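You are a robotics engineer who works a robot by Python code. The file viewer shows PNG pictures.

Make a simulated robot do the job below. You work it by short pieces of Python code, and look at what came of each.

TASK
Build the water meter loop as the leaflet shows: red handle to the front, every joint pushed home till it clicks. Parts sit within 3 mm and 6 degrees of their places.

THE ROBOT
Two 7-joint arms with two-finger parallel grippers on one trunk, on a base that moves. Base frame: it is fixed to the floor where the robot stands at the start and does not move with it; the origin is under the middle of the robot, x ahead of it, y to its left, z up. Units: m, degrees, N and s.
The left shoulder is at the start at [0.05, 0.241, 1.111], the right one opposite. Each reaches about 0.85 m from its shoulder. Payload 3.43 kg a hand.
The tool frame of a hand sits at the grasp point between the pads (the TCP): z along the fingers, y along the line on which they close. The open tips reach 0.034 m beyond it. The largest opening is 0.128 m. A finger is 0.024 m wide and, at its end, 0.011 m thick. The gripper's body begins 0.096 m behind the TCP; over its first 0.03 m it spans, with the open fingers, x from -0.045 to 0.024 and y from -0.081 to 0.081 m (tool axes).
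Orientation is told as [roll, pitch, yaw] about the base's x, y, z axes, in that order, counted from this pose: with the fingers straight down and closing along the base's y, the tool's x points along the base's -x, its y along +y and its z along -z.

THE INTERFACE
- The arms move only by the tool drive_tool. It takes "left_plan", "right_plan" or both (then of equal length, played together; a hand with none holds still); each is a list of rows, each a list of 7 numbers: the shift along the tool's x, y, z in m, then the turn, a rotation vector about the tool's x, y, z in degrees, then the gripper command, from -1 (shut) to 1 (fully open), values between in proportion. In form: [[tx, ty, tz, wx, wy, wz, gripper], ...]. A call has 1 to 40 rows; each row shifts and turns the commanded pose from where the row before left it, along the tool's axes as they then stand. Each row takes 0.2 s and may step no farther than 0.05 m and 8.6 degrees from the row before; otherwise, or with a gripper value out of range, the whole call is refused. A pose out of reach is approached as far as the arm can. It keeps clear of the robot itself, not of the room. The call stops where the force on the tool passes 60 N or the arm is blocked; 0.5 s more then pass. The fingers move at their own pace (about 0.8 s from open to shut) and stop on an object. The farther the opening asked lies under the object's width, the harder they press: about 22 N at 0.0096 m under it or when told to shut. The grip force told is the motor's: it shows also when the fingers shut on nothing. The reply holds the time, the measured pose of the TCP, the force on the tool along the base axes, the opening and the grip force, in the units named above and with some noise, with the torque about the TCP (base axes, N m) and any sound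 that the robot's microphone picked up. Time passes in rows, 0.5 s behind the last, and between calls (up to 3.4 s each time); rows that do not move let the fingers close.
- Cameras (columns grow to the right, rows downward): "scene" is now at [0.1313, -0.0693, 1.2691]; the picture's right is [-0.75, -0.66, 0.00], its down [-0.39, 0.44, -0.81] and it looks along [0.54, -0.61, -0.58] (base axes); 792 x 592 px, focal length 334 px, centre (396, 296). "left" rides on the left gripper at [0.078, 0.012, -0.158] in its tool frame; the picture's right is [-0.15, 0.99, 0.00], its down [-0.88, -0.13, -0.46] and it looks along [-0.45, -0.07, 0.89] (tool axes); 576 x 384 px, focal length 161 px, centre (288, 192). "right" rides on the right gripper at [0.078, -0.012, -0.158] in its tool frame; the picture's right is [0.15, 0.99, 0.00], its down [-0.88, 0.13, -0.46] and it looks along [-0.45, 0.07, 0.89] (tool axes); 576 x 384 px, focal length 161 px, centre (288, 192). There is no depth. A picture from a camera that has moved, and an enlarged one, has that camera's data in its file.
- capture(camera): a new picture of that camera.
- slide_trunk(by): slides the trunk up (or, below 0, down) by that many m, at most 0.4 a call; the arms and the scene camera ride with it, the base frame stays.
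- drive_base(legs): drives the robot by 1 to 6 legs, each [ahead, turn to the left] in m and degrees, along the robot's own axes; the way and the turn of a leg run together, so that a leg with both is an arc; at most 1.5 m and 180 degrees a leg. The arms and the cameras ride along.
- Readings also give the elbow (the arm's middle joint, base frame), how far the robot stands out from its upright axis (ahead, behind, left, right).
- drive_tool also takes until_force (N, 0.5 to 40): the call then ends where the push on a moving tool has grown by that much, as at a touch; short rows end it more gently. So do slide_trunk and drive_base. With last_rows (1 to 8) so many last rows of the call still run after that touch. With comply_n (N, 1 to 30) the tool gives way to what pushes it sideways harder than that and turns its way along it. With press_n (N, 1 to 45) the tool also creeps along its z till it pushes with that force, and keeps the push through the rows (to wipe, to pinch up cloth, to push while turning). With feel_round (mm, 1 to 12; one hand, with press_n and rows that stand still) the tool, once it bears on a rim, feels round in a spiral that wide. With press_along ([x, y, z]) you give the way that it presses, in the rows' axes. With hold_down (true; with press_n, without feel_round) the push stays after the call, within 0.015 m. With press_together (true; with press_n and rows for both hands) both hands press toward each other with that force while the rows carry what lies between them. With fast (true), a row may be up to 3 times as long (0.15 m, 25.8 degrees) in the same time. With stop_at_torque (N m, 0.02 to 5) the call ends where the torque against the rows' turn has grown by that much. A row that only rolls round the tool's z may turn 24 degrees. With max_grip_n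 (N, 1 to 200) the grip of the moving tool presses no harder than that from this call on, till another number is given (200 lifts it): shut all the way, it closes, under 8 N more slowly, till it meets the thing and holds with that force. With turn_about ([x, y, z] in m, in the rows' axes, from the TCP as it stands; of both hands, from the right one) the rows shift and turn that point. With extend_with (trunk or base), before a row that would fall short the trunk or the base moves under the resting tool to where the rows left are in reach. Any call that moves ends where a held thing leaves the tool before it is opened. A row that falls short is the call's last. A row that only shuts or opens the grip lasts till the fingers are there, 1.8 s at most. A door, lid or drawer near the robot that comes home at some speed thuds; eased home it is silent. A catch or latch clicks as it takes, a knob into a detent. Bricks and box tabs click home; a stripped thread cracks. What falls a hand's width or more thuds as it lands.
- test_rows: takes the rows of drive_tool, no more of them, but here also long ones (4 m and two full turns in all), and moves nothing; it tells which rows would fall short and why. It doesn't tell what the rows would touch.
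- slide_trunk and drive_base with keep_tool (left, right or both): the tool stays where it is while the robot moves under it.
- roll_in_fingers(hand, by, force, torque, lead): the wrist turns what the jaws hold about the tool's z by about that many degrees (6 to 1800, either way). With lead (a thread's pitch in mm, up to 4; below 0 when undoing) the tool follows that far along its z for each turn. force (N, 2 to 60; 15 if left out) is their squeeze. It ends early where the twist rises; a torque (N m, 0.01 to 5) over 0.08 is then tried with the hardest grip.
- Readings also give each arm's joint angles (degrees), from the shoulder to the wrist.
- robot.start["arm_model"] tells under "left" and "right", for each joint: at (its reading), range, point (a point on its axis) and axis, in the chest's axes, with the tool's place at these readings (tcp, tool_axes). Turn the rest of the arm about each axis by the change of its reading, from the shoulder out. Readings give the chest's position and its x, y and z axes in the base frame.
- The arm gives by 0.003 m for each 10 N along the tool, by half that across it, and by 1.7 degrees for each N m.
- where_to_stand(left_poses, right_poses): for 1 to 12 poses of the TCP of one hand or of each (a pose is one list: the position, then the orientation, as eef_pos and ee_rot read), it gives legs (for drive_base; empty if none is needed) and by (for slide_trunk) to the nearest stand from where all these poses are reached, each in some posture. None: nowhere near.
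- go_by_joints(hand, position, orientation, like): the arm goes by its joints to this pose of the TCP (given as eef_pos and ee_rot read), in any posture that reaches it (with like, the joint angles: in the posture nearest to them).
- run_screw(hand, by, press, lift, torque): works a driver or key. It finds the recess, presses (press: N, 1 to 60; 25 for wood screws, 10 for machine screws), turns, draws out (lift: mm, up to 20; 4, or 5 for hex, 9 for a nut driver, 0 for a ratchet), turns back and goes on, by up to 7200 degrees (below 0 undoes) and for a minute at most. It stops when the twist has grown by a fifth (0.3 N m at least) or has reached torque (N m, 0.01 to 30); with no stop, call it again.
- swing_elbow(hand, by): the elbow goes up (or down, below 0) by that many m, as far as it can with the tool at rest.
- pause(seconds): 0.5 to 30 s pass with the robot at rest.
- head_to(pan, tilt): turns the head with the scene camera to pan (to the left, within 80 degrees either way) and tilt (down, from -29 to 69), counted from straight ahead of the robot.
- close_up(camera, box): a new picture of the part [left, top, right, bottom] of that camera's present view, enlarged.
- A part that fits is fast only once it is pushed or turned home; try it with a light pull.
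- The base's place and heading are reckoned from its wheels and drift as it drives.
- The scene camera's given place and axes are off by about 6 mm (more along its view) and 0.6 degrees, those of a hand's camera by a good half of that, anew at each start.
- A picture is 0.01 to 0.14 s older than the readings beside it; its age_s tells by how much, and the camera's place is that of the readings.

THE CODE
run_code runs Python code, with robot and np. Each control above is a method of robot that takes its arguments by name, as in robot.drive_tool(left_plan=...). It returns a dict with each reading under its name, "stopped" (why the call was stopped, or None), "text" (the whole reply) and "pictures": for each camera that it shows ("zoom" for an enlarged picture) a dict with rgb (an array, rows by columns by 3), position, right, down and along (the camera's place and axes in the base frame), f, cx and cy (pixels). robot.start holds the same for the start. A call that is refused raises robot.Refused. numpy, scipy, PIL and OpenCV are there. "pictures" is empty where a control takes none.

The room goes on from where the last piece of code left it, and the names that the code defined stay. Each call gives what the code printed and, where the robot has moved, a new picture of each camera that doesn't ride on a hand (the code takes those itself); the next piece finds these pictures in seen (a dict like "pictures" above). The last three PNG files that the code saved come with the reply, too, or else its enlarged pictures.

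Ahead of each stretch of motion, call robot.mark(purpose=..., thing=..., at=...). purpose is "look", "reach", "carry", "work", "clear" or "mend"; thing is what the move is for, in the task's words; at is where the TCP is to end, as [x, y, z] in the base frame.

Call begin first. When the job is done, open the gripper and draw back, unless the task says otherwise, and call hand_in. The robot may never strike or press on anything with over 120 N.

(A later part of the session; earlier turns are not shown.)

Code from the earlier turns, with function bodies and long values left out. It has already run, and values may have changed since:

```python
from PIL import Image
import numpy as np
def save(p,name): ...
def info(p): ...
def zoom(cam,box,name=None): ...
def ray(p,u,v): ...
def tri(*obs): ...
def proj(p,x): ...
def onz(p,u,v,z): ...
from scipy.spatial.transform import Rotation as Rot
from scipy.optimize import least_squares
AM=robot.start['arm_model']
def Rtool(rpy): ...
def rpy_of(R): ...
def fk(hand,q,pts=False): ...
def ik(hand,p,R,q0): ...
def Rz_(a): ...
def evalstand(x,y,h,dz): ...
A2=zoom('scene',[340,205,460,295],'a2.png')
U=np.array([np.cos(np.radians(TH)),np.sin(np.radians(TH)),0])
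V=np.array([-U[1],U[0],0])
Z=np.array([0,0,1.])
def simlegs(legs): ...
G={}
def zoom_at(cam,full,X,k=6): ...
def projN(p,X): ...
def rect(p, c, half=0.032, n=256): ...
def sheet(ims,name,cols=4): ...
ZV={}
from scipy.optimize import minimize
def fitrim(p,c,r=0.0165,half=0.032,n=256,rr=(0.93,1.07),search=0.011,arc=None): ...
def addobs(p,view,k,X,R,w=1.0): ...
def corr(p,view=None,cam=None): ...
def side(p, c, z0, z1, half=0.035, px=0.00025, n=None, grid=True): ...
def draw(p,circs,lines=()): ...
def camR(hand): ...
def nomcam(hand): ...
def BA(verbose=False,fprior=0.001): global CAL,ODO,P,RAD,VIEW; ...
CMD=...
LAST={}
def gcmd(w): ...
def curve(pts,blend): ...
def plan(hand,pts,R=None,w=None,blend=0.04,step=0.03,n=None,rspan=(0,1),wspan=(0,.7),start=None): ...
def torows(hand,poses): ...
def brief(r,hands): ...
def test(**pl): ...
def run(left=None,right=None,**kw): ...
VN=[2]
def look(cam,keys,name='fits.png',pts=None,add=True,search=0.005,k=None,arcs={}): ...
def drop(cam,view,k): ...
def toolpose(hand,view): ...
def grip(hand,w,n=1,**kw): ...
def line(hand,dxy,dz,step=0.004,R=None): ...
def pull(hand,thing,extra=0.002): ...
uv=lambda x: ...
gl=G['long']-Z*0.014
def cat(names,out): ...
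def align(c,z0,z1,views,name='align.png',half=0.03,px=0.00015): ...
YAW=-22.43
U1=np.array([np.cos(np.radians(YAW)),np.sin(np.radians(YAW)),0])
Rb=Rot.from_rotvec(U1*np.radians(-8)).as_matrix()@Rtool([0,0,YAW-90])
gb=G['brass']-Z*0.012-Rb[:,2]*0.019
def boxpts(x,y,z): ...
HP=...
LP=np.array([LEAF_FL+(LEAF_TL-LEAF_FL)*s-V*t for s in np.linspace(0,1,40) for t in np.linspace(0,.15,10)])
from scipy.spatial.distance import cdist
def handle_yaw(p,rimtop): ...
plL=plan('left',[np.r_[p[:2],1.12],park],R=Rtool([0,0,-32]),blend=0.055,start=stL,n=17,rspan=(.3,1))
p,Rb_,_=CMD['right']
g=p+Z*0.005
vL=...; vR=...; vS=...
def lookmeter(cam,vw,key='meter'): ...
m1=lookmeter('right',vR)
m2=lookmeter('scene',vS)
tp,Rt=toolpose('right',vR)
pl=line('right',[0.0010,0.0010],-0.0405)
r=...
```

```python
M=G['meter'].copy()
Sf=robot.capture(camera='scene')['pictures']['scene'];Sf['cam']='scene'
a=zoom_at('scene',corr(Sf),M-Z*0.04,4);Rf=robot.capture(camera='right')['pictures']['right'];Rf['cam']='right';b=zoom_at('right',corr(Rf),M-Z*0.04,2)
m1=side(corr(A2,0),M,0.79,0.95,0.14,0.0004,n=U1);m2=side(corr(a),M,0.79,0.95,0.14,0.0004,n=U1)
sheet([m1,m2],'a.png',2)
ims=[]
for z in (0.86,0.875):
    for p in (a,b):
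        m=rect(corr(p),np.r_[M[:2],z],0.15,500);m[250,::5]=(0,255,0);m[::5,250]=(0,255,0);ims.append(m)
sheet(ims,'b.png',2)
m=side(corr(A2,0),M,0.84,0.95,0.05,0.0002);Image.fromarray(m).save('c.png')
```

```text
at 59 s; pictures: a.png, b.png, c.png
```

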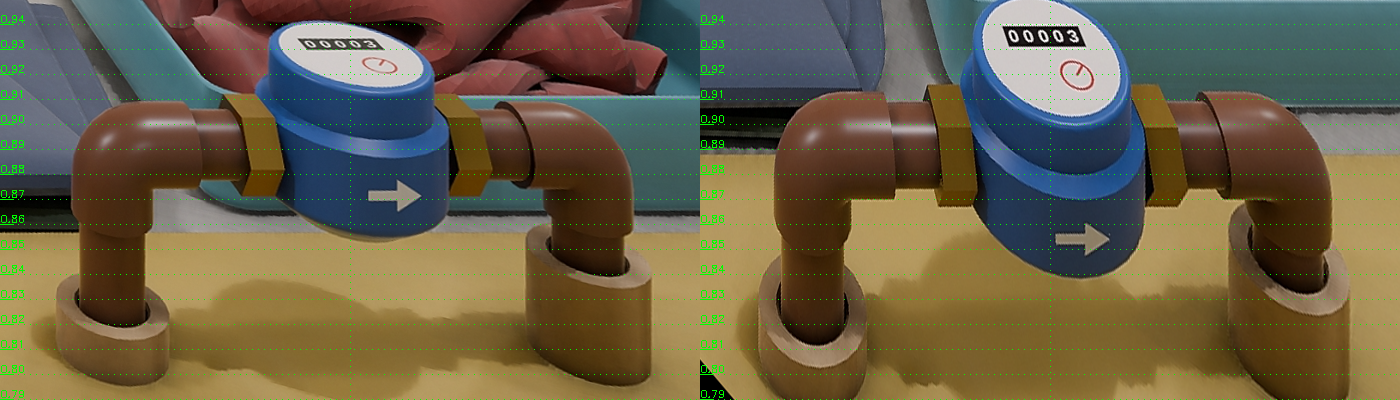

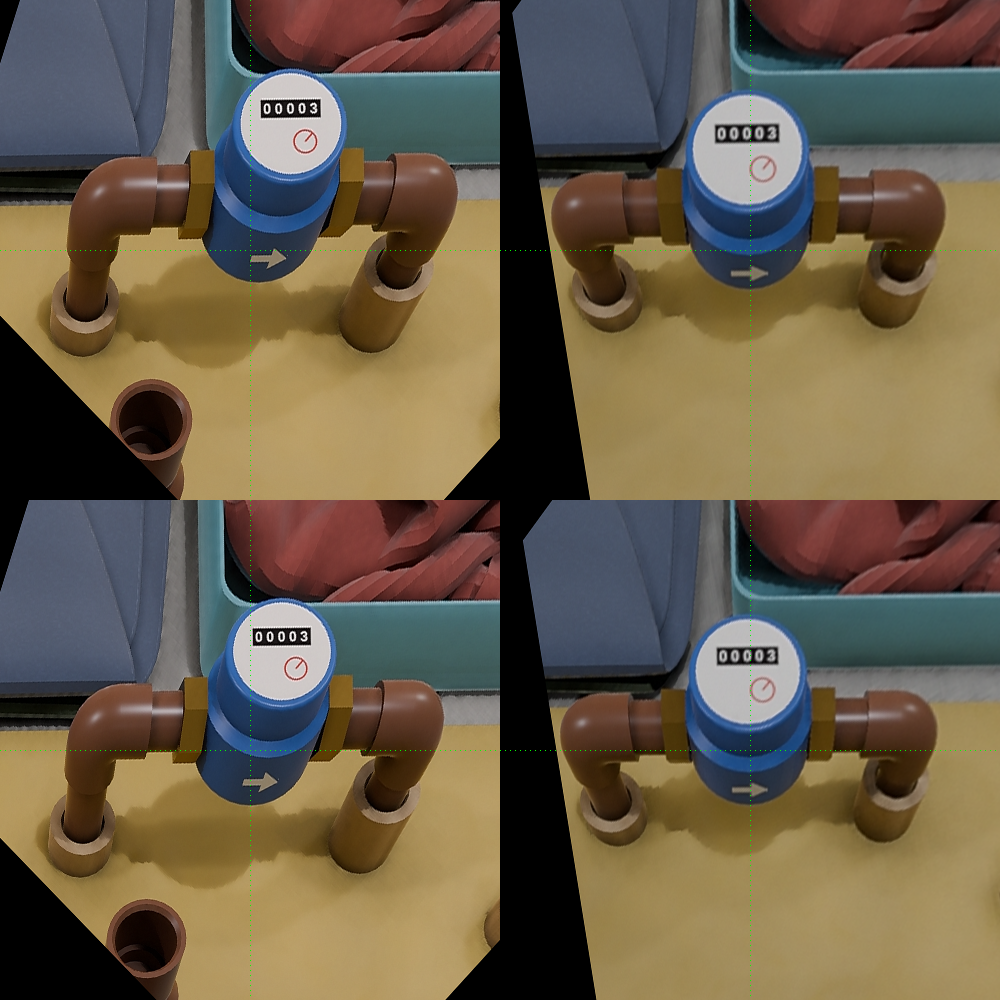

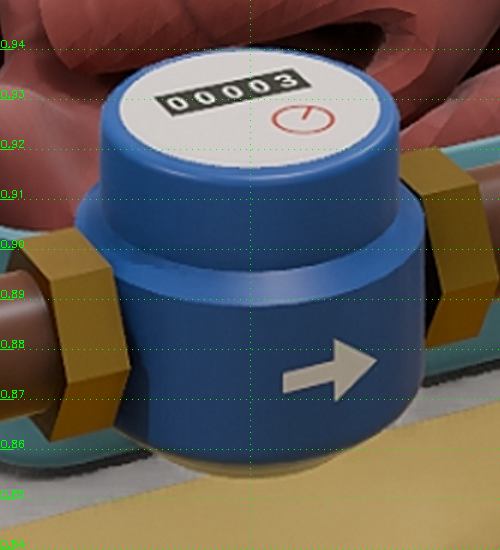

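```python
p,Rb_,_=CMD['right'];stR=[p,Rb_,0.06]
gm=np.r_[M[:2],0.889]+np.array([0.0006,0,0]);Rm=Rtool([0,0,YAW-90-0.15])
plR=plan('right',[p+Z*0.065,np.r_[gm[:2],1.02],gm],R=Rm,w=0.105,blend=[0.04,0.06],start=stR,rspan=(.1,.7),wspan=(0,.5))
t=robot.test_rows(right_plan=torows('right',[stR]+plR))['text'];print(len(plR),t)
if t.startswith('every'):
    robot.mark(purpose='clear',thing='brass piece',at=p.tolist())
    r=run(right=[stR])
    robot.mark(purpose='reach',thing='water meter',at=gm.tolist())
    r=run(right=plR);print(r['chest position'])
    G['b2']=G['l2']+Z*0.0506
    look('left',['v2','b2'],'f2.png');vL=VN[0]
    look('right',[]);vR=VN[0];Image.fromarray(lookmeter('right',vR)).save('f1.png')
    look('scene',['v2','b2'],'f3.png');vS=VN[0]
    cat(['f1.png','f2.png','f3.png'],'fits.png');cat(['left.png','right.png'],'hands.png')
```

```text
20 right hand would fall short: row 13, 14, 15, 16, 18, 20 (row 13: joint 1, 2 at its end (1 is at the shoulder); short by 0.018 m and 0.0 degrees; another posture of the arm reaches the last pose; with extend_with the robot looks for a place from which the rows are in reach)
at 59 s; pictures: scene
```

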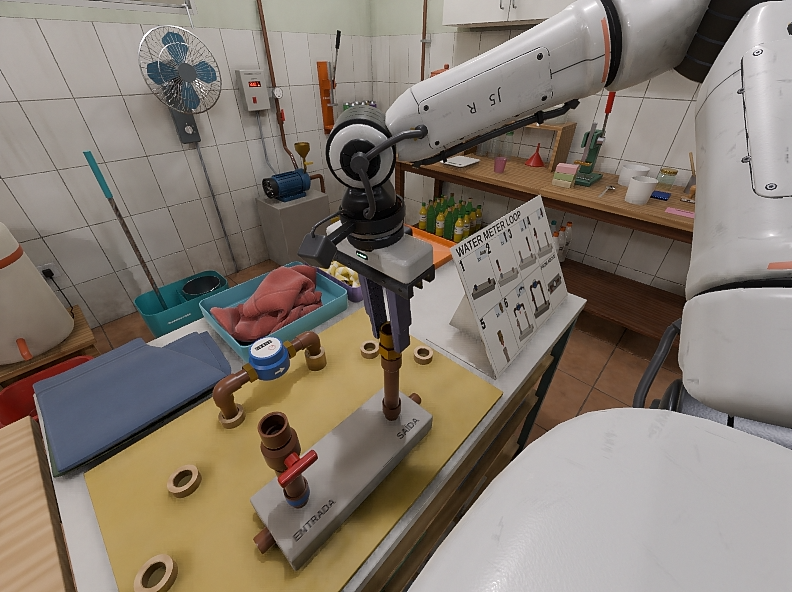

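```python
CP=np.array(LAST['chest position']);CR=np.array(LAST['chest axes']).T;qn=np.array(LAST['right_joint angles'])
def ikw(p,R,q0,wq=0.02):
    rg=np.array(AM['right']['range']);pc=CR.T@(p-CP);Rc=CR.T@R
    def f(q):
        pp,RR=fk('right',q);return np.r_[(pp-pc)*1000,Rot.from_matrix(RR@Rc.T).as_rotvec()*300,wq*(q-q0)]
    s=least_squares(f,np.clip(q0,rg[:,0]+.1,rg[:,1]-.1),bounds=(rg[:,0],rg[:,1]));return s.x,np.linalg.norm(s.fun[:6])
def fkw(q):
    p,R,Pt=fk('right',q,True);return CP+CR@p,CR@R,[CP+CR@x for x in Pt]
print(fkw(qn)[0],LAST['right_eef_pos'])
qa,e=ikw(np.r_[CMD['right'][0][:2],1.15],Rm,qn);print(np.round(qa),e)
for like in ([83,42,-90,67,-93,84,-57],[40,50,-45,67,-60,110,-57],[120,40,-120,67,-90,84,-57]):
  for zt in (1.10,):
    qb,e=ikw(np.r_[gm[:2],zt],Rm,np.array(like,float));print('target',zt,np.round(qb),round(e,2))
    for t in np.linspace(0,1,9):
        p,R,Pt=fkw(qa+(qb-qa)*t);print('   tcp',uv(p),'tip',uv(p+R[:,2]*.034),'elbow',uv(Pt[3]),'wrist',uv(Pt[5]),np.round(rpy_of(R)))
mid=(G['v2']+G['l2'])/2
for pp in (gm,np.r_[gm[:2],1.13],np.r_[mid[:2],1.14],np.r_[mid[:2],1.085]):print(pp,[np.round(x,1) for x in ikw(pp,Rm,np.array([83,42,-90,67,-93,84,-57.]))])
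```

```text
[ 0.4065 -0.6321  1.0628] [0.4055, -0.6324, 1.0622]
[-15. 130.  29. 110. -51.  85. -55.] 0.002760259198353489
target 1.1 [102.  22. -86.  46. -88. 104. -64.] 0.01
   tcp [ 0.623 -0.42   1.15 ] tip [ 0.623 -0.42   1.116] elbow [ 0.369 -0.581  1.398] wrist [ 0.623 -0.42   1.386] [   0.   -0. -113.]
   tcp [ 0.637 -0.512  1.16 ] tip [ 0.641 -0.507  1.127] elbow [ 0.322 -0.626  1.346] wrist [ 0.608 -0.546  1.392] [   5.   10. -127.]
   tcp [ 0.642 -0.572  1.129] tip [ 0.649 -0.562  1.098] elbow [ 0.305 -0.653  1.276] wrist [ 0.596 -0.643  1.35 ] [   3.   21. -137.]
   tcp [ 0.661 -0.586  1.074] tip [ 0.668 -0.571  1.045] elbow [ 0.324 -0.66   1.206] wrist [ 0.614 -0.69   1.28 ] [  -3.   29. -143.]
   tcp [ 0.698 -0.552  1.023] tip [ 0.703 -0.533  0.995] elbow [ 0.373 -0.647  1.155] wrist [ 0.665 -0.682  1.217] [ -10.   33. -144.]
   tcp [ 0.743 -0.487  0.995] tip [ 0.744 -0.468  0.967] elbow [ 0.441 -0.615  1.134] wrist [ 0.736 -0.624  1.187] [ -13.   33. -139.]
   tcp [ 0.785 -0.416  0.998] tip [ 0.783 -0.399  0.969] elbow [ 0.509 -0.567  1.15 ] wrist [ 0.803 -0.534  1.202] [ -12.   28. -129.]
   tcp [ 0.821 -0.359  1.031] tip [ 0.818 -0.349  0.999] elbow [ 0.56  -0.507  1.197] wrist [ 0.845 -0.429  1.256] [  -7.   17. -119.]
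   tcp [ 0.852 -0.326  1.1  ] tip [ 0.852 -0.326  1.066] elbow [ 0.583 -0.44   1.265] wrist [ 0.852 -0.326  1.336] [   0.    0. -113.]
target 1.1 [  95.   21.  -68.   46. -103.  110.  -64.] 0.02
   tcp [ 0.623 -0.42   1.15 ] tip [ 0.623 -0.42   1.116] elbow [ 0.369 -0.581  1.398] wrist [ 0.623 -0.42   1.386] [   0.   -0. -113.]
   tcp [ 0.64  -0.514  1.166] tip [ 0.645 -0.51   1.132] elbow [ 0.324 -0.626  1.345] wrist [ 0.607 -0.542  1.398] [   6.    8. -126.]
   tcp [ 0.646 -0.582  1.139] tip [ 0.653 -0.574  1.107] elbow [ 0.307 -0.653  1.275] wrist [ 0.594 -0.638  1.363] [   6.   18. -136.]
   tcp [ 0.663 -0.605  1.086] tip [ 0.671 -0.592  1.056] elbow [ 0.325 -0.66   1.205] wrist [ 0.609 -0.69   1.299] [   2.   25. -142.]
   tcp [ 0.699 -0.58   1.033] tip [ 0.705 -0.564  1.004] elbow [ 0.372 -0.647  1.151] wrist [ 0.657 -0.69   1.238] [  -4.   30. -143.]
   tcp [ 0.745 -0.521  1.002] tip [ 0.748 -0.503  0.973] elbow [ 0.438 -0.614  1.125] wrist [ 0.727 -0.64   1.204] [  -8.   30. -138.]
   tcp [ 0.79  -0.447  1.002] tip [ 0.79  -0.431  0.972] elbow [ 0.506 -0.565  1.134] wrist [ 0.796 -0.552  1.213] [  -9.   25. -130.]
   tcp [ 0.827 -0.378  1.035] tip [ 0.825 -0.369  1.003] elbow [ 0.561 -0.503  1.175] wrist [ 0.842 -0.442  1.262] [  -5.   15. -120.]
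   tcp [ 0.852 -0.326  1.1  ] tip [ 0.852 -0.326  1.066] elbow [ 0.589 -0.433  1.237] wrist [ 0.852 -0.326  1.336] [   0.    0. -113.]
target 1.1 [ 110.   21. -108.   46.  -70.   96.  -65.] 0.01
   tcp [ 0.623 -0.42   1.15 ] tip [ 0.623 -0.42   1.116] elbow [ 0.369 -0.581  1.398] wrist [ 0.623 -0.42   1.386] [   0.   -0. -113.]
   tcp [ 0.633 -0.509  1.154] tip [ 0.637 -0.503  1.12 ] elbow [ 0.319 -0.627  1.345] wrist [ 0.608 -0.553  1.384] [   3.   12. -128.]
   tcp [ 0.639 -0.56   1.116] tip [ 0.645 -0.547  1.085] elbow [ 0.303 -0.654  1.273] wrist [ 0.598 -0.649  1.331] [  -1.   24. -139.]
   tcp [ 0.66  -0.56   1.058] tip [ 0.666 -0.541  1.03 ] elbow [ 0.325 -0.66   1.203] wrist [ 0.621 -0.689  1.252] [  -9.   34. -146.]
   tcp [ 0.698 -0.513  1.009] tip [ 0.7   -0.49   0.983] elbow [ 0.379 -0.645  1.155] wrist [ 0.677 -0.667  1.186] [ -17.   38. -147.]
   tcp [ 0.739 -0.442  0.985] tip [ 0.738 -0.419  0.959] elbow [ 0.449 -0.611  1.142] wrist [ 0.749 -0.599  1.16 ] [ -20.   38. -140.]
   tcp [ 0.777 -0.375  0.989] tip [ 0.772 -0.356  0.961] elbow [ 0.517 -0.562  1.167] wrist [ 0.811 -0.506  1.182] [ -17.   31. -129.]
   tcp [ 0.814 -0.335  1.023] tip [ 0.809 -0.324  0.991] elbow [ 0.562 -0.502  1.224] wrist [ 0.848 -0.411  1.244] [ -10.   18. -118.]
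   tcp [ 0.852 -0.326  1.1  ] tip [ 0.852 -0.326  1.066] elbow [ 0.575 -0.436  1.299] wrist [ 0.852 -0.326  1.336] [   0.   -0. -113.]
[ 0.6549 -0.6351  0.889 ] [array([ 82.1,  24.9, -90.3,  51.6, -93.4,  82.7, -61.6]), np.float64(0.0)]
[ 0.6549 -0.6351  1.13  ] [array([104.6,  20.1, -85.7,  41.9, -87.6, 106.4, -65.8]), np.float64(0.0)]
[ 0.4415 -0.5471  1.14  ] [array([109. ,  52.9, -79.6, 112.4, -68.7, 108.6, -24.4]), np.float64(0.0)]
[ 0.4415 -0.5471  1.085 ] [array([102.5,  55.4, -81.6, 117.5, -74.8, 103. , -24.1]), np.float64(0.0)]
at 59 s; pictures: none, as the robot has not moved
```

```python
COL=np.array([np.r_[G['outlet'][:2],z] for z in np.linspace(.95,1.053,8)]+[np.r_[G['inlet'][:2],z] for z in np.linspace(.95,1.032,8)])
def evalj(qa,qb,show=False):
    zs=[];cl=[];cc=[];ps=[];ez=[]
    for t in np.linspace(0,1,13):
        p,R,Pt=fkw(qa+(qb-qa)*t);W=p+HP@R.T;zs.append(p[2]);cl.append(cdist(W,LP[-100:]).min());cc.append(cdist(W,COL).min()-.016);ps.append(p);ez.append(Pt[3][2])
        if show:print('   tcp',uv(p),'elbow',uv(Pt[3]),'wrist',uv(Pt[5]),np.round(rpy_of(R)),round(cl[-1],3),round(cc[-1],3))
    return dict(dip=round(min(zs[0],zs[-1])-min(zs),3),zmin=round(min(zs),3),leaf=round(min(cl),3),col=round(min(cc),3),L=round(np.linalg.norm(np.diff(ps,axis=0),axis=1).sum(),3),ez=round(min(ez),3))
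for zs in (1.14,1.18):
  qa,e=ikw(np.r_[CMD['right'][0][:2],zs],Rm,qn)
  for (u,v) in ((0.70,-0.42),(0.75,-0.39),(0.80,-0.36)):
    for ze in (1.09,1.14):
      for like in ([110,50,-85,90,-75,105,-45],[130,50,-115,90,-55,95,-45]):
        qb,e=ikw(U*u+V*v+Z*ze,Rm,np.array(like,float))
        print(zs,u,v,ze,np.round(qb),round(e,1),{k:float(x) for k,x in evalj(qa,qb).items()})
```

```text
1.14 0.7 -0.42 1.09 [106.  59. -89.  98. -80. 104. -49.] 0.0 {'dip': 0.036, 'zmin': 1.054, 'leaf': 0.086, 'col': -0.008, 'L': 0.338, 'ez': 1.192}
1.14 0.7 -0.42 1.09 [ 129.   56. -120.   98.  -69.   91.  -52.] 0.0 {'dip': 0.044, 'zmin': 1.046, 'leaf': 0.081, 'col': -0.01, 'L': 0.354, 'ez': 1.199}
1.14 0.7 -0.42 1.14 [111.  56. -87.  93. -77. 110. -49.] 0.0 {'dip': 0.059, 'zmin': 1.081, 'leaf': 0.099, 'col': -0.004, 'L': 0.34, 'ez': 1.193}
1.14 0.7 -0.42 1.14 [ 133.   54. -118.   93.  -66.   97.  -53.] 0.0 {'dip': 0.067, 'zmin': 1.073, 'leaf': 0.091, 'col': -0.008, 'L': 0.357, 'ez': 1.2}
1.14 0.75 -0.39 1.09 [105.  49. -90.  85. -81. 102. -51.] 0.0 {'dip': 0.05, 'zmin': 1.04, 'leaf': 0.067, 'col': -0.005, 'L': 0.403, 'ez': 1.176}
1.14 0.75 -0.39 1.09 [ 124.   45. -119.   85.  -67.   89.  -55.] 0.0 {'dip': 0.058, 'zmin': 1.032, 'leaf': 0.067, 'col': -0.011, 'L': 0.413, 'ez': 1.185}
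1.14 0.75 -0.39 1.14 [109.  46. -88.  81. -79. 108. -52.] 0.0 {'dip': 0.076, 'zmin': 1.064, 'leaf': 0.078, 'col': -0.001, 'L': 0.41, 'ez': 1.178}
1.14 0.75 -0.39 1.14 [ 128.   43. -117.   81.  -64.   95.  -56.] 0.0 {'dip': 0.083, 'zmin': 1.057, 'leaf': 0.073, 'col': -0.01, 'L': 0.419, 'ez': 1.186}
1.14 0.8 -0.36 1.09 [104.  37. -91.  70. -82. 101. -55.] 0.0 {'dip': 0.071, 'zmin': 1.019, 'leaf': 0.041, 'col': 0.021, 'L': 0.486, 'ez': 1.158}
1.14 0.8 -0.36 1.09 [ 119.   34. -118.   70.  -64.   89.  -59.] 0.0 {'dip': 0.08, 'zmin': 1.01, 'leaf': 0.04, 'col': -0.003, 'L': 0.489, 'ez': 1.167}
1.14 0.8 -0.36 1.14 [108.  35. -89.  65. -81. 106. -57.] 0.0 {'dip': 0.098, 'zmin': 1.042, 'leaf': 0.051, 'col': 0.026, 'L': 0.499, 'ez': 1.162}
1.14 0.8 -0.36 1.14 [ 122.   32. -117.   65.  -62.   95.  -61.] 0.0 {'dip': 0.107, 'zmin': 1.033, 'leaf': 0.045, 'col': 0.001, 'L': 0.501, 'ez': 1.168}
1.18 0.7 -0.42 1.09 [106.  59. -89.  98. -80. 104. -49.] 0.0 {'dip': 0.029, 'zmin': 1.061, 'leaf': 0.09, 'col': -0.008, 'L': 0.372, 'ez': 1.193}
1.18 0.7 -0.42 1.09 [ 129.   56. -120.   98.  -69.   91.  -52.] 0.0 {'dip': 0.035, 'zmin': 1.055, 'leaf': 0.085, 'col': -0.012, 'L': 0.384, 'ez': 1.201}
1.18 0.7 -0.42 1.14 [111.  56. -87.  93. -77. 110. -49.] 0.0 {'dip': 0.049, 'zmin': 1.091, 'leaf': 0.101, 'col': 0.006, 'L': 0.371, 'ez': 1.195}
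1.18 0.7 -0.42 1.14 [ 133.   54. -118.   93.  -66.   97.  -53.] 0.0 {'dip': 0.057, 'zmin': 1.083, 'leaf': 0.097, 'col': -0.009, 'L': 0.384, 'ez': 1.203}
1.18 0.75 -0.39 1.09 [105.  49. -90.  85. -81. 102. -51.] 0.0 {'dip': 0.042, 'zmin': 1.048, 'leaf': 0.068, 'col': 0.002, 'L': 0.438, 'ez': 1.178}
1.18 0.75 -0.39 1.09 [ 124.   45. -119.   85.  -67.   89.  -55.] 0.0 {'dip': 0.048, 'zmin': 1.042, 'leaf': 0.064, 'col': -0.01, 'L': 0.443, 'ez': 1.188}
1.18 0.75 -0.39 1.14 [109.  46. -88.  81. -79. 108. -52.] 0.0 {'dip': 0.066, 'zmin': 1.074, 'leaf': 0.082, 'col': 0.005, 'L': 0.441, 'ez': 1.18}
1.18 0.75 -0.39 1.14 [ 128.   43. -117.   81.  -64.   95.  -56.] 0.0 {'dip': 0.072, 'zmin': 1.068, 'leaf': 0.073, 'col': -0.009, 'L': 0.446, 'ez': 1.189}
1.18 0.8 -0.36 1.09 [104.  37. -91.  70. -82. 101. -55.] 0.0 {'dip': 0.061, 'zmin': 1.029, 'leaf': 0.05, 'col': 0.024, 'L': 0.52, 'ez': 1.161}
1.18 0.8 -0.36 1.09 [ 119.   34. -118.   70.  -64.   89.  -59.] 0.0 {'dip': 0.068, 'zmin': 1.022, 'leaf': 0.048, 'col': 0.001, 'L': 0.518, 'ez': 1.17}
1.18 0.8 -0.36 1.14 [108.  35. -89.  65. -81. 106. -57.] 0.0 {'dip': 0.088, 'zmin': 1.052, 'leaf': 0.061, 'col': 0.029, 'L': 0.53, 'ez': 1.165}
1.18 0.8 -0.36 1.14 [ 122.   32. -117.   65.  -62.   95.  -61.] 0.0 {'dip': 0.096, 'zmin': 1.044, 'leaf': 0.054, 'col': 0.005, 'L': 0.528, 'ez': 1.171}
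at 59 s; pictures: none, as the robot has not moved
```

```python
import time
pre=np.r_[gm[:2],1.0];p0=CMD['right'][0]
LPs=LP[-100::3];HPs=HP[::2]
def costj(qa,qb,det=False):
    ts=np.linspace(0,1,11);F=[fkw(qa+(qb-qa)*t) for t in ts];ps=np.array([f[0] for f in F])
    cl=min(cdist(f[0]+HPs@f[1].T,LPs).min() for f in F[1:-1]);cc=min(cdist(f[0]+HPs@f[1].T,COL).min() for f in F)-.016
    dip=min(ps[0,2],ps[-1,2])-ps[:,2].min();L=np.linalg.norm(ps[0]-p0)+np.linalg.norm(np.diff(ps,axis=0),axis=1).sum()+np.linalg.norm(ps[-1]-pre)
    Rs=[Rb]+[f[1] for f in F]+[Rm];A=sum(Rot.from_matrix(a.T@b).magnitude() for a,b in zip(Rs,Rs[1:]))
    if det:return dict(L=round(L,3),A=round(np.degrees(A)),leaf=round(cl,3),col=round(cc,3),dip=round(dip,3))
    return L+0.12*A+8*max(0,.055-cc)+8*max(0,.07-cl)+8*max(0,dip-.03)+0.01*max(0,qb[5]-110)+0.01*max(0,qb[1]-72)+0.01*max(0,qa[5]-108)
def startq(x):return ikw(p0+U*x[0]/500+V*x[1]/500+Z*(0.09+x[2]/500),Rot.from_rotvec(np.radians(x[3:6])).as_matrix()@Rm,qn)[0]
t0=time.time()
res=[]
for xs in ([0,0,0,0,0,0],[20,0,10,0,0,0],[35,10,10,0,0,0],[35,10,15,-6,-14,0],[50,20,10,-6,-14,0]):
    qa=startq(np.array(xs,float));x0=np.array([100,55,-75,80,-85,108,-50.])
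    o=minimize(lambda q:costj(qa,q),x0,method='Nelder-Mead',options=dict(initial_simplex=np.vstack([x0,x0+np.eye(7)*12]),maxfev=300))
    p,R,_=fkw(o.x);print(xs,np.round(qa),np.round(o.x),round(o.fun,3),costj(qa,o.x,True),uv(p),np.round(rpy_of(R)),round(time.time()-t0));res.append((o.fun,xs,qa,o.x))
best=min(res,key=lambda r:r[0]);evalj(best[2],best[3],True)
```

```text
[0, 0, 0, 0, 0, 0] [-14. 130.  29. 109. -51.  86. -55.] [ 26.  72.  -7. 101. -81.  75. -80.] 0.742 {'L': np.float64(0.509), 'A': 97, 'leaf': np.float64(0.102), 'col': np.float64(0.051), 'dip': np.float64(0.0)} [ 0.747 -0.469  1.059] [ 35.  26. -98.] 1
[20, 0, 10, 0, 0, 0] [-21. 135.  32.  98. -49.  88. -60.] [ 43.  72.  16. 129. -67. 110. -30.] 0.82 {'L': np.float64(0.645), 'A': 84, 'leaf': np.float64(0.207), 'col': np.float64(0.071), 'dip': np.float64(0.0)} [ 0.566 -0.406  1.203] [  26.   25. -112.] 1
[35, 10, 10, 0, 0, 0] [-27. 140.  35.  92. -47.  86. -61.] [  37.   72.   -1.  134. -107.  109.  -72.] 0.888 {'L': np.float64(0.693), 'A': 93, 'leaf': np.float64(0.111), 'col': np.float64(0.056), 'dip': np.float64(0.013)} [ 0.651 -0.48   1.132] [ 30. -19. -96.] 2
[35, 10, 15, -6, -14, 0] [-16. 134.  33. 106. -57.  75. -53.] [ -1.  56.  37. 129. -98.  69. -53.] 0.754 {'L': np.float64(0.459), 'A': 141, 'leaf': np.float64(0.191), 'col': np.float64(0.056), 'dip': np.float64(0.004)} [ 0.706 -0.445  1.162] [  61.   35. -103.] 3
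[50, 20, 10, -6, -14, 0] [-23. 139.  35. 101. -56.  72. -53.] [ 35.  72.  16. 131. -90. 110. -37.] 0.851 {'L': np.float64(0.677), 'A': 83, 'leaf': np.float64(0.176), 'col': np.float64(0.06), 'dip': np.float64(0.0)} [ 0.62  -0.461  1.178] [  34.   13. -120.] 4
   tcp [ 0.623 -0.42   1.154] elbow [ 0.369 -0.58   1.399] wrist [ 0.623 -0.42   1.39 ] [   0.   -0. -113.] 0.233 0.051
   tcp [ 0.632 -0.442  1.155] elbow [ 0.354 -0.598  1.382] wrist [ 0.618 -0.453  1.391] [   3.    3. -114.] 0.213 0.053
   tcp [ 0.64  -0.461  1.154] elbow [ 0.342 -0.614  1.363] wrist [ 0.612 -0.484  1.387] [   7.    6. -114.] 0.195 0.053
   tcp [ 0.647 -0.479  1.15 ] elbow [ 0.331 -0.627  1.341] wrist [ 0.606 -0.512  1.38 ] [  10.    9. -115.] 0.179 0.053
   tcp [ 0.654 -0.494  1.144] elbow [ 0.323 -0.639  1.318] wrist [ 0.602 -0.537  1.37 ] [  13.   11. -115.] 0.164 0.052
   tcp [ 0.662 -0.505  1.135] elbow [ 0.318 -0.648  1.293] wrist [ 0.599 -0.559  1.356] [  15.   14. -114.] 0.152 0.052
   tcp [ 0.67  -0.513  1.125] elbow [ 0.316 -0.654  1.268] wrist [ 0.597 -0.576  1.34 ] [  18.   16. -113.] 0.143 0.051
   tcp [ 0.68  -0.517  1.114] elbow [ 0.317 -0.659  1.242] wrist [ 0.598 -0.59   1.323] [  21.   19. -112.] 0.137 0.051
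   tcp [ 0.691 -0.516  1.101] elbow [ 0.321 -0.66   1.217] wrist [ 0.602 -0.599  1.304] [  23.   21. -110.] 0.13 0.052
   tcp [ 0.703 -0.511  1.089] elbow [ 0.327 -0.66   1.192] wrist [ 0.607 -0.603  1.285] [  26.   23. -108.] 0.116 0.055
   tcp [ 0.717 -0.502  1.078] elbow [ 0.337 -0.657  1.168] wrist [ 0.616 -0.602  1.266] [  29.   24. -105.] 0.106 0.058
   tcp [ 0.731 -0.487  1.068] elbow [ 0.349 -0.651  1.145] wrist [ 0.626 -0.597  1.248] [  32.   25. -101.] 0.103 0.059
   tcp [ 0.747 -0.469  1.059] elbow [ 0.363 -0.643  1.124] wrist [ 0.638 -0.587  1.232] [ 35.  26. -98.] 0.107 0.059
at 59 s; pictures: none, as the robot has not moved
```

```python
def jac(q):
    m=AM['right'];R=np.eye(3);t=np.zeros(3);A=[];Pq=[]
    for i in range(7):
        a=np.array(m['axis'][i]);p=np.array(m['point'][i]);Pq.append(R@p+t);A.append(R@a)
        Ri=Rot.from_rotvec(a/np.linalg.norm(a)*np.radians(q[i]-m['at'][i])).as_matrix();t=t+R@(p-Ri@p);R=R@Ri
    e=R@np.array(m['tcp'])+t;A=np.array(A);return e,R@np.array(m['tool_axes']).T,np.vstack([np.cross(A,e-np.array(Pq)).T,A.T])
def track(q,p1,R1,n=14):
    q=np.array(q,float);e,R,_=jac(q);pc=CR.T@(p1-CP);rv=Rot.from_matrix(CR.T@R1@R.T).as_rotvec()
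    for f in list(np.arange(1,n+1)/n)+[1]:
        e2,R2,J=jac(q);d=np.r_[e+(pc-e)*f-e2,Rot.from_matrix(Rot.from_rotvec(rv*f).as_matrix()@R@R2.T).as_rotvec()]
        q=q+np.degrees(J.T@np.linalg.solve(J@J.T+1e-6*np.eye(6),d))
    return q
print(np.round(track([-65.6,137.6,32.2,65.3,-53.5,64.1,-161.4],np.array([0.405,-0.6359,1.0173]),Rtool([0,0,-40]))),'real -26 126 21 119 -65 67 -123')
print(np.round(track([-30.9,126.5,19.5,119.8,-69.0,61.6,-120.7],gb,Rb)),'real -51 129 10 88 -66 50 -75')
print(np.round(track([14.2,116.6,21.0,103.6,-52.7,115.0,-156.2],gl,Rtool([0,0,-35]))),'real -66 138 32 66 -54 64 -161')
def armclear(q):
    _,_,Pt=fkw(q);S=np.vstack([np.linspace(Pt[1],Pt[3],8),np.linspace(Pt[3],Pt[5],12)]);return cdist(S,COL).min()-.016
def cost2(qa,qb):
    qm=track(qb,gm,Rm,8);z=fkw(qb)[0][2]
    return costj(qa,qb)+6*max(0,1.18-fkw(qm)[2][3][2])+6*max(0,1.135-z)
res=[]
for xs in ([0,0,0,0,0,0],[15,0,5,-4,-9,0]):
  qa=startq(np.array(xs,float))
  for x0 in ([80,68,-60,90,-70,100,-60.],[50,70,-25,105,-80,80,-70.],[110,65,-90,95,-50,100,-50.]):
    x0=np.array(x0)
    o=minimize(lambda q:cost2(qa,q),x0,method='Nelder-Mead',options=dict(initial_simplex=np.vstack([x0,x0+np.eye(7)*10]),maxfev=700))
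    p,R,_=fkw(o.x);qm=track(o.x,gm,Rm);print(xs,np.round(o.x),round(o.fun,3),{k:float(v) for k,v in costj(qa,o.x,True).items()},uv(p),np.round(rpy_of(R)),'at meter',np.round(qm),uv(fkw(qm)[2][3]),round(armclear(qm),3));res.append((o.fun,xs,qa,o.x))
best=min(res,key=lambda r:r[0]);evalj(best[2],best[3],True)
```

```text
[ -25.  128.   19.  119.  -64.   65. -123.] real -26 126 21 119 -65 67 -123
[-51. 128.  11.  89. -68.  50. -74.] real -51 129 10 88 -66 50 -75
[ -65.  138.   32.   66.  -53.   64. -161.] real -66 138 32 66 -54 64 -161
[0, 0, 0, 0, 0, 0] [120.  72. -82. 113. -67. 108. -44.] 0.855 {'L': 0.658, 'A': 80.0, 'leaf': 0.146, 'col': 0.051, 'dip': 0.015} [ 0.613 -0.42   1.182] [   8.    7. -109.] at meter [ 86.  25. -99.  52. -86.  79. -62.] [ 0.585 -0.452  1.18 ] 0.101
[0, 0, 0, 0, 0, 0] [ 99.  72. -81.  97. -71.  67. -61.] 0.874 {'L': 0.602, 'A': 116.0, 'leaf': 0.112, 'col': 0.051, 'dip': 0.023} [ 0.782 -0.4    1.136] [  30.   30. -106.] at meter [ 86.  25. -99.  52. -86.  79. -62.] [ 0.585 -0.452  1.18 ] 0.102
[0, 0, 0, 0, 0, 0] [117.  72. -82. 105. -68. 103. -45.] 0.858 {'L': 0.651, 'A': 85.0, 'leaf': 0.13, 'col': 0.051, 'dip': 0.014} [ 0.653 -0.428  1.184] [  10.   13. -114.] at meter [ 86.  25. -99.  52. -86.  79. -62.] [ 0.585 -0.452  1.18 ] 0.101
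[15, 0, 5, -4, -9, 0] [102.  69. -83.  98. -76.  72. -55.] 0.856 {'L': 0.62, 'A': 111.0, 'leaf': 0.111, 'col': 0.055, 'dip': 0.022} [ 0.778 -0.391  1.135] [  26.   25. -109.] at meter [ 86.  25. -99.  52. -86.  79. -62.] [ 0.585 -0.452  1.18 ] 0.101
[15, 0, 5, -4, -9, 0] [101.  71. -82.  97. -72.  72. -57.] 0.851 {'L': 0.614, 'A': 112.0, 'leaf': 0.113, 'col': 0.055, 'dip': 0.018} [ 0.772 -0.403  1.135] [  25.   29. -111.] at meter [ 86.  25. -99.  52. -86.  79. -62.] [ 0.585 -0.452  1.18 ] 0.102
[15, 0, 5, -4, -9, 0] [119.  72. -83. 107. -69. 105. -48.] 0.858 {'L': 0.673, 'A': 87.0, 'leaf': 0.127, 'col': 0.055, 'dip': 0.02} [ 0.644 -0.434  1.186] [  10.   10. -111.] at meter [ 86.  25. -99.  52. -86.  79. -62.] [ 0.585 -0.452  1.18 ] 0.102
   tcp [ 0.653 -0.42   1.164] elbow [ 0.361 -0.584  1.398] wrist [ 0.613 -0.42   1.397] [  10.   -0. -113.] 0.236 0.055
   tcp [ 0.654 -0.463  1.174] elbow [ 0.329 -0.603  1.382] wrist [ 0.598 -0.471  1.404] [  13.    4. -119.] 0.199 0.063
   tcp [ 0.653 -0.497  1.177] elbow [ 0.304 -0.62   1.36 ] wrist [ 0.583 -0.518  1.402] [  16.    8. -124.] 0.168 0.075
   tcp [ 0.652 -0.524  1.172] elbow [ 0.286 -0.634  1.334] wrist [ 0.571 -0.557  1.391] [  17.   14. -128.] 0.143 0.083
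   tcp [ 0.654 -0.54   1.162] elbow [ 0.277 -0.645  1.305] wrist [ 0.563 -0.588  1.375] [  18.   19. -131.] 0.123 0.084
   tcp [ 0.661 -0.545  1.149] elbow [ 0.276 -0.653  1.276] wrist [ 0.563 -0.608  1.354] [  18.   24. -132.] 0.112 0.079
   tcp [ 0.672 -0.541  1.136] elbow [ 0.284 -0.659  1.249] wrist [ 0.57  -0.619  1.334] [  18.   28. -131.] 0.113 0.07
   tcp [ 0.687 -0.527  1.125] elbow [ 0.299 -0.661  1.227] wrist [ 0.583 -0.619  1.316] [  18.   32. -130.] 0.124 0.059
   tcp [ 0.705 -0.507  1.119] elbow [ 0.32  -0.661  1.211] wrist [ 0.601 -0.61   1.304] [  19.   34. -127.] 0.131 0.054
   tcp [ 0.724 -0.482  1.116] elbow [ 0.344 -0.657  1.203] wrist [ 0.622 -0.593  1.298] [  20.   35. -124.] 0.139 0.057
   tcp [ 0.742 -0.454  1.119] elbow [ 0.37  -0.652  1.203] wrist [ 0.643 -0.569  1.299] [  21.   35. -119.] 0.16 0.067
   tcp [ 0.758 -0.427  1.125] elbow [ 0.396 -0.644  1.212] wrist [ 0.662 -0.541  1.308] [  23.   33. -115.] 0.186 0.08
   tcp [ 0.772 -0.403  1.135] elbow [ 0.418 -0.634  1.229] wrist [ 0.676 -0.511  1.322] [  25.   29. -111.] 0.211 0.099
at 59 s; pictures: none, as the robot has not moved
```

```python
qb=best[3];pb,Rq,_=fkw(qb);pb=pb+Z*0.005
p,Rb_,_=CMD['right'];stR=[p,Rb_,0.06]
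Rs_=Rot.from_rotvec(np.radians([-4,-9,0])).as_matrix()@Rm;ps_=p+U*0.03+Z*0.105
plR=plan('right',[p+Z*0.06,ps_],R=Rs_,w=0.07,blend=0.025,start=stR,rspan=(.15,1))
t=robot.test_rows(right_plan=torows('right',[stR]+plR))['text'];print(len(plR),t)
if t.startswith('every'):
    robot.mark(purpose='clear',thing='brass piece',at=ps_.tolist())
    r=run(right=[stR]+plR)
    qa=np.array(r['right_joint angles']);qb,_=ikw(pb,Rq,qb);ev=evalj(qa,qb);print(ev)
    if ev['col']>0.04 and ev['leaf']>0.07:
        robot.mark(purpose='reach',thing='water meter',at=gm.tolist())
        try:
            r=robot.go_by_joints(hand='right',position=pb.tolist(),orientation=rpy_of(Rq).tolist(),like=qb.tolist());LAST.update(r)
            CMD['right']=[pb.copy(),Rq.copy(),0.07];brief(r,['right']);print(r['right_elbow'],r['chest position'],r['stopped'])
            qm=track(r['right_joint angles'],gm,Rm);print(np.round(qm),uv(fkw(qm)[2][3]),armclear(qm))
            plR=plan('right',[np.r_[gm[:2],1.03],gm],R=Rm,w=0.105,blend=0.06,rspan=(0,.7),wspan=(0,.5));print(len(plR));test(right=plR)
        except robot.Refused as e:print('refused',e)
```

```text
6 every row is in reach
right pos [0.4336, -0.6435, 1.1709] rot [10.0, 0.0, -112.8] F [-0.5, 0.6, -0.7] T [0.03, -0.01, 0.02] w 0.0707 g 0.1 q [-11.6, 129.4, 28.6, 109.8, -55.4, 79.9, -54.4] cmd [ 0.4347 -0.6435  1.1692]
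t 62.0 ["right joints allow a turn about the tool's z of: [240.0, -120.0]", 'stops so far: 1']
{'dip': np.float64(0.02), 'zmin': np.float64(1.12), 'leaf': np.float64(0.113), 'col': np.float64(0.057), 'L': np.float64(0.339), 'ez': np.float64(1.203)}
right pos [0.5505, -0.6742, 1.1409] rot [25.6, 28.8, -110.6] F [-0.2, 0.1, 0.4] T [-0.01, 0.02, -0.03] w 0.0707 g 0.0 q [98.4, 70.7, -78.1, 96.7, -72.8, 73.4, -56.4] cmd [ 0.5511 -0.6747  1.1403]
t 66.1 ['stops so far: 1']
[0.1376, -0.7465, 1.2267] [0.1693, -0.1944, 1.2042] None
[ 85.  25. -96.  52. -88.  80. -62.] [ 0.584 -0.452  1.175] 0.0974734807582721
14
every row is in reach
at 66 s; pictures: scene
```

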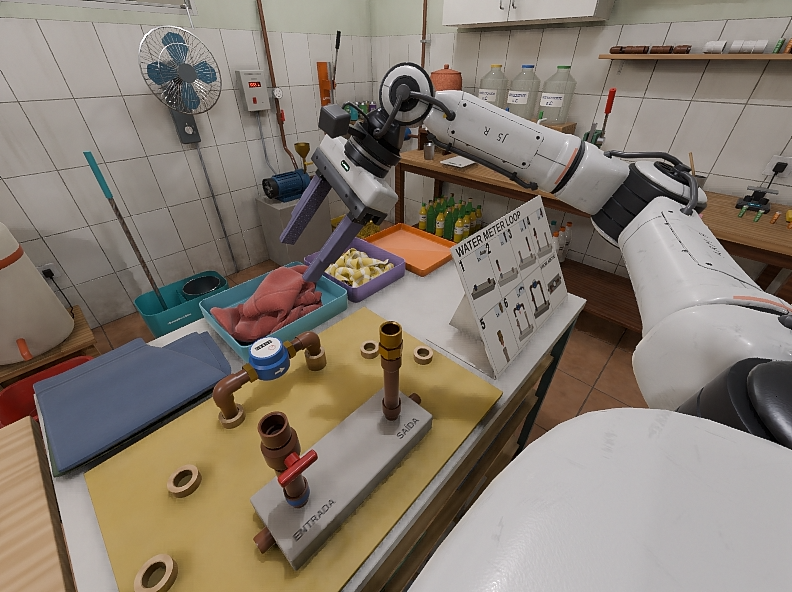

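```python
G['b2']=G['l2']+Z*0.0506
look('left',['v2','b2'],'f2.png');vL=VN[0]
look('scene',['v2','b2'],'f3.png');vS=VN[0];lookmeter('scene',vS)
plR=plan('right',[np.r_[gm[:2],1.03],gm],R=Rm,w=0.105,blend=0.06,rspan=(0,.62),wspan=(0,.5),n=15)
robot.mark(purpose='reach',thing='water meter',at=gm.tolist())
r=run(right=plR);print(r['right_elbow'],r['chest position'])
look('right',[]);vR=VN[0]
full=ZV[('right',vR,'full')];c=G['meter'];p=zoom_at('right',corr(full),c,3.5);ZV[('right',vR,'meter')]=p
c0=onz(p,*proj(corr(p),c),c[2]);X,R_,s,m=fitrim(p,c0,r=0.026*(p['position'][2]-c[2])/(corr(p)['position'][2]-c[2]),half=0.04,search=0.005,rr=(.96,1.04));print(X-c0,R_,s);addobs(p,vR,'meter',X,0);Image.fromarray(m).save('f1.png')
BA();cat(['f1.png','f2.png','f3.png'],'fits.png');cat(['left.png','right.png'],'hands.png')
tp,Rt=toolpose('right',vR);print(tp,rpy_of(Rt),'in tool',Rt.T@(G['meter']-tp));d=G['v2']-G['b2'];print(np.linalg.norm(d[:2]),np.degrees(np.arctan2(d[1],d[0]))-90,d[2])
```

```text
left 18 v2 off [ 0.09 -1.07  0.  ] dia 32.18 0.84
left 18 b2 off [0.51 0.24 0.  ] dia 32.03 0.87
scene 19 v2 off [-0.17  0.05  0.  ] dia 32.33 0.85
scene 19 b2 off [-0.15  0.95  0.  ] dia 32.16 0.89
scene meter [-0.15 -0.07  0.  ] 0.05196717181405983 0.9175229243208638
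right pos [0.6562, -0.6355, 0.8885] rot [-0.1, 0.0, -112.7] F [0.0, -0.4, 0.4] T [-0.02, -0.01, -0.01] w 0.1052 g 0.0 q [83.8, 24.3, -94.4, 50.5, -90.0, 81.3, -61.9] cmd [ 0.6549 -0.6351  0.889 ]
t 69.6 ["right joints allow a turn about the tool's z of: [230.0, -110.0]", 'stops so far: 1']
[0.3626, -0.6418, 1.171] [0.1694, -0.1943, 1.2042]
[-0.0007  0.002   0.    ] 0.027204470702868876 0.8452216378682358
cost 27.0 dia 32.33 finger [11.6797 64.6224 33.9992]
scene [-6.97 -1.09 -2.35 -0.01 -0.18 -0.28  0.02]
left [-4.17  1.56 -2.57 -0.07 -0.16 -0.1  -0.01]
right [ 1.76  4.7   8.85  0.01  0.16 -0.09 -0.01]
b2 [ 0.4055 -0.6346  1.0519] [0.5 0.9 1.1]
brass [ 0.4033 -0.8235  0.8803] [0.3 0.5 1. ]
inlet [ 0.4777 -0.4594  0.8863] [0.3 0.3 0.9]
l2 [ 0.4051 -0.6347  1.0023] [0.4 0.8 1.2]
long [ 0.5225 -0.797   0.9452] [0.3 0.4 0.9]
meter [ 0.6539 -0.6345  0.9288] [0.4 0.4 0.9]
outlet [ 0.4052 -0.6351  0.8863] [0.3 0.3 0.9]
s2 [ 0.4774 -0.4593  0.9568] [0.4 0.4 1. ]
short [ 0.6092 -0.3242  0.9003] [0.4 0.4 1. ]
v2 [ 0.478  -0.4594  1.0318] [0.4 0.5 1. ]
valve [ 0.675  -0.4271  0.9053] [0.4 0.4 1. ]
span 0.19 -22.41
[ 0.6555 -0.6353  0.8884] [  -0.2062   -0.1215 -112.7899] in tool [ 0.     -0.0019 -0.0404]
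0.18954261215423499 -22.478173210140497 -0.020118090609024142
at 70 s; pictures: scene, f1.png, fits.png, hands.png
```

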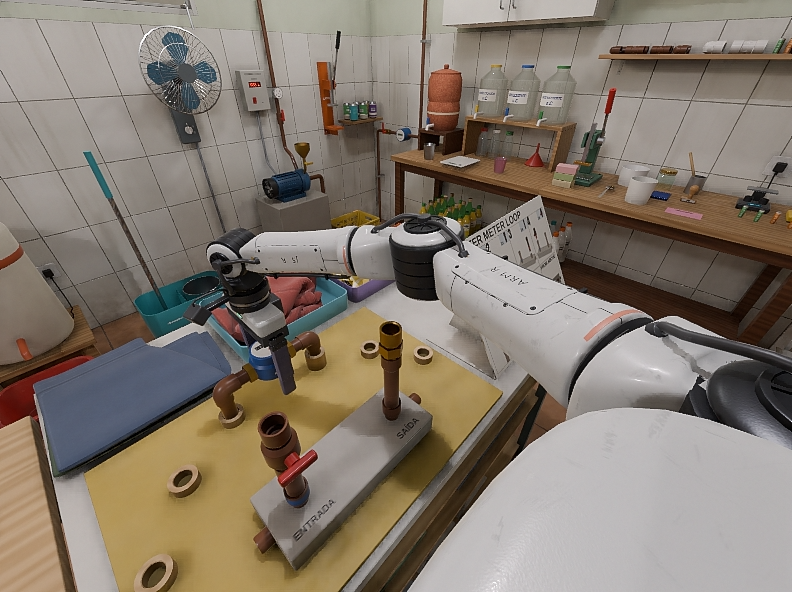

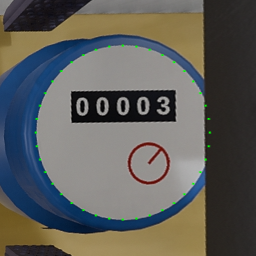

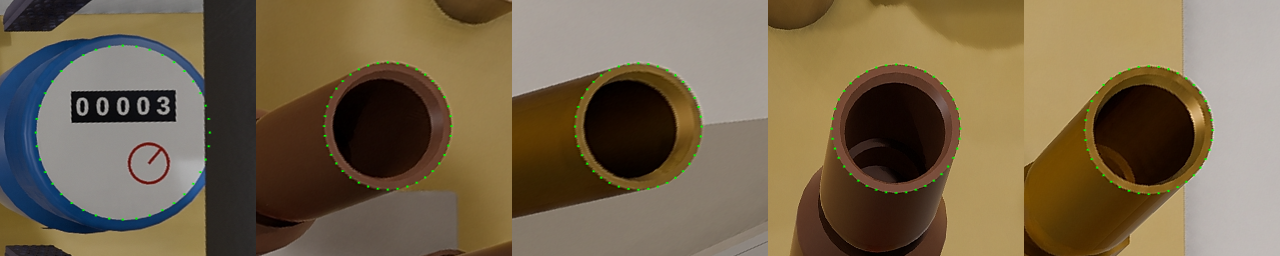

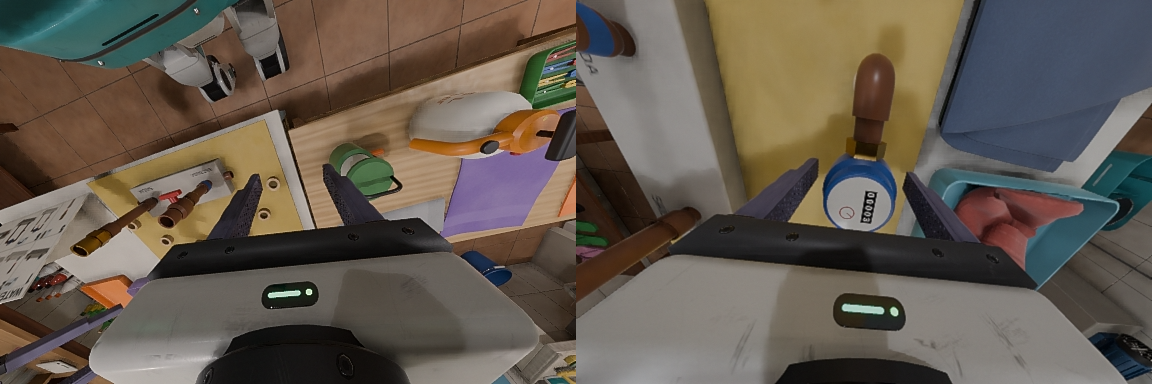

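```python
CMD['right'][0]=np.array([0.6557,-0.6354,0.8885]);CMD['right'][1]=Rtool([0,0,-112.72]);Rm=CMD['right'][1]
g=CMD['right'][0]-Rm[:,1]*0.0019;stR=[g,Rm,0.0]
mid=(G['v2']+G['b2'])/2;tg=np.r_[mid[:2],1.123]
plR=plan('right',[np.r_[g[:2],1.143],np.r_[tg[:2],1.143],tg],blend=[0.115,0.019],start=stR,step=0.024)
t=robot.test_rows(right_plan=torows('right',[stR]+plR))['text'];print(len(plR),t)
print([(round(float(np.linalg.norm((q-tg)[:2])),3),round(float(q[2]),3)) for q,_,_ in plR])
if t.startswith('every'):
    robot.mark(purpose='reach',thing='water meter',at=g.tolist())
    r=run(right=[stR])
    if 0.064<r['right_grip_width']<0.073:
        robot.mark(purpose='carry',thing='water meter',at=tg.tolist())
        r=run(right=plR)
        look('left',['v2','b2'],'f2.png',arcs={'v2':np.arange(70,250,3),'b2':np.arange(80,260,3)},search=0.002,add=False);vL=VN[0]
        look('right',[]);vR=VN[0]
        look('scene',['v2','b2'],'f3.png',arcs={'v2':np.arange(10,200,3),'b2':np.arange(40,230,3)},search=0.002,add=False);vS=VN[0]
        cat(['left.png','right.png'],'hands.png')
        align(G['v2'],0.99,1.10,{'scene':19,'left':18},'a1.png');align(G['b2'],1.01,1.12,{'scene':19,'left':18},'a2.png');cat(['a1.png','a2.png'],'align.png');cat(['left.png','right.png'],'hands.png');cat(['f2.png','f3.png'],'fits.png')
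```

```text
26 every row is in reach
[(0.23, 0.895), (0.23, 0.904), (0.23, 0.916), (0.23, 0.93), (0.23, 0.945), (0.23, 0.963), (0.23, 0.982), (0.23, 1.002), (0.23, 1.023), (0.229, 1.046), (0.225, 1.068), (0.218, 1.09), (0.205, 1.11), (0.187, 1.125), (0.166, 1.135), (0.144, 1.141), (0.122, 1.143), (0.101, 1.143), (0.08, 1.143), (0.061, 1.143), (0.044, 1.143), (0.028, 1.143), (0.015, 1.143), (0.004, 1.138), (0.0, 1.13), (0.0, 1.123)]
right pos [0.6524, -0.6355, 0.8878] rot [-0.1, 0.0, -112.7] F [0.0, -0.1, 0.0] T [0.01, 0.0, 0.03] w 0.07 g 22.0 q [83.8, 24.8, -94.4, 51.4, -90.1, 81.2, -61.4] cmd [ 0.6539 -0.6347  0.8885]
t 70.7 ["right joints allow a turn about the tool's z of: [230.0, -110.0]", 'stops so far: 1']
right pos [0.4412, -0.5475, 1.123] rot [-0.1, 0.0, -112.7] F [0.1, 0.9, -3.7] T [-0.02, -0.01, 0.03] w 0.07 g 21.6 q [114.0, 54.1, -88.6, 113.9, -68.2, 103.2, -25.8] cmd [ 0.4417 -0.547   1.123 ]
t 76.3 ["right joints allow a turn about the tool's z of: [200.0, -150.0]", 'stops so far: 1']
left 21 v2 off [-0.04 -1.29  0.  ] dia 32.56 0.68
left 21 b2 off [0.6  0.67 0.  ] dia 28.16 0.64
scene 23 v2 off [ 0.15 -0.24  0.  ] dia 32.57 0.72
scene 23 b2 off [ 0.93 -2.58  0.  ] dia 32.38 0.75
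scene right dir [-0.61 -0.79] tan 1.29
left right dir [-1.    0.02] tan 0.81
scene right dir [-0.93 -0.37] tan 0.87
left right dir [-0.99  0.16] tan 0.47
at 76 s; pictures: scene, align.png, hands.png, fits.png
```

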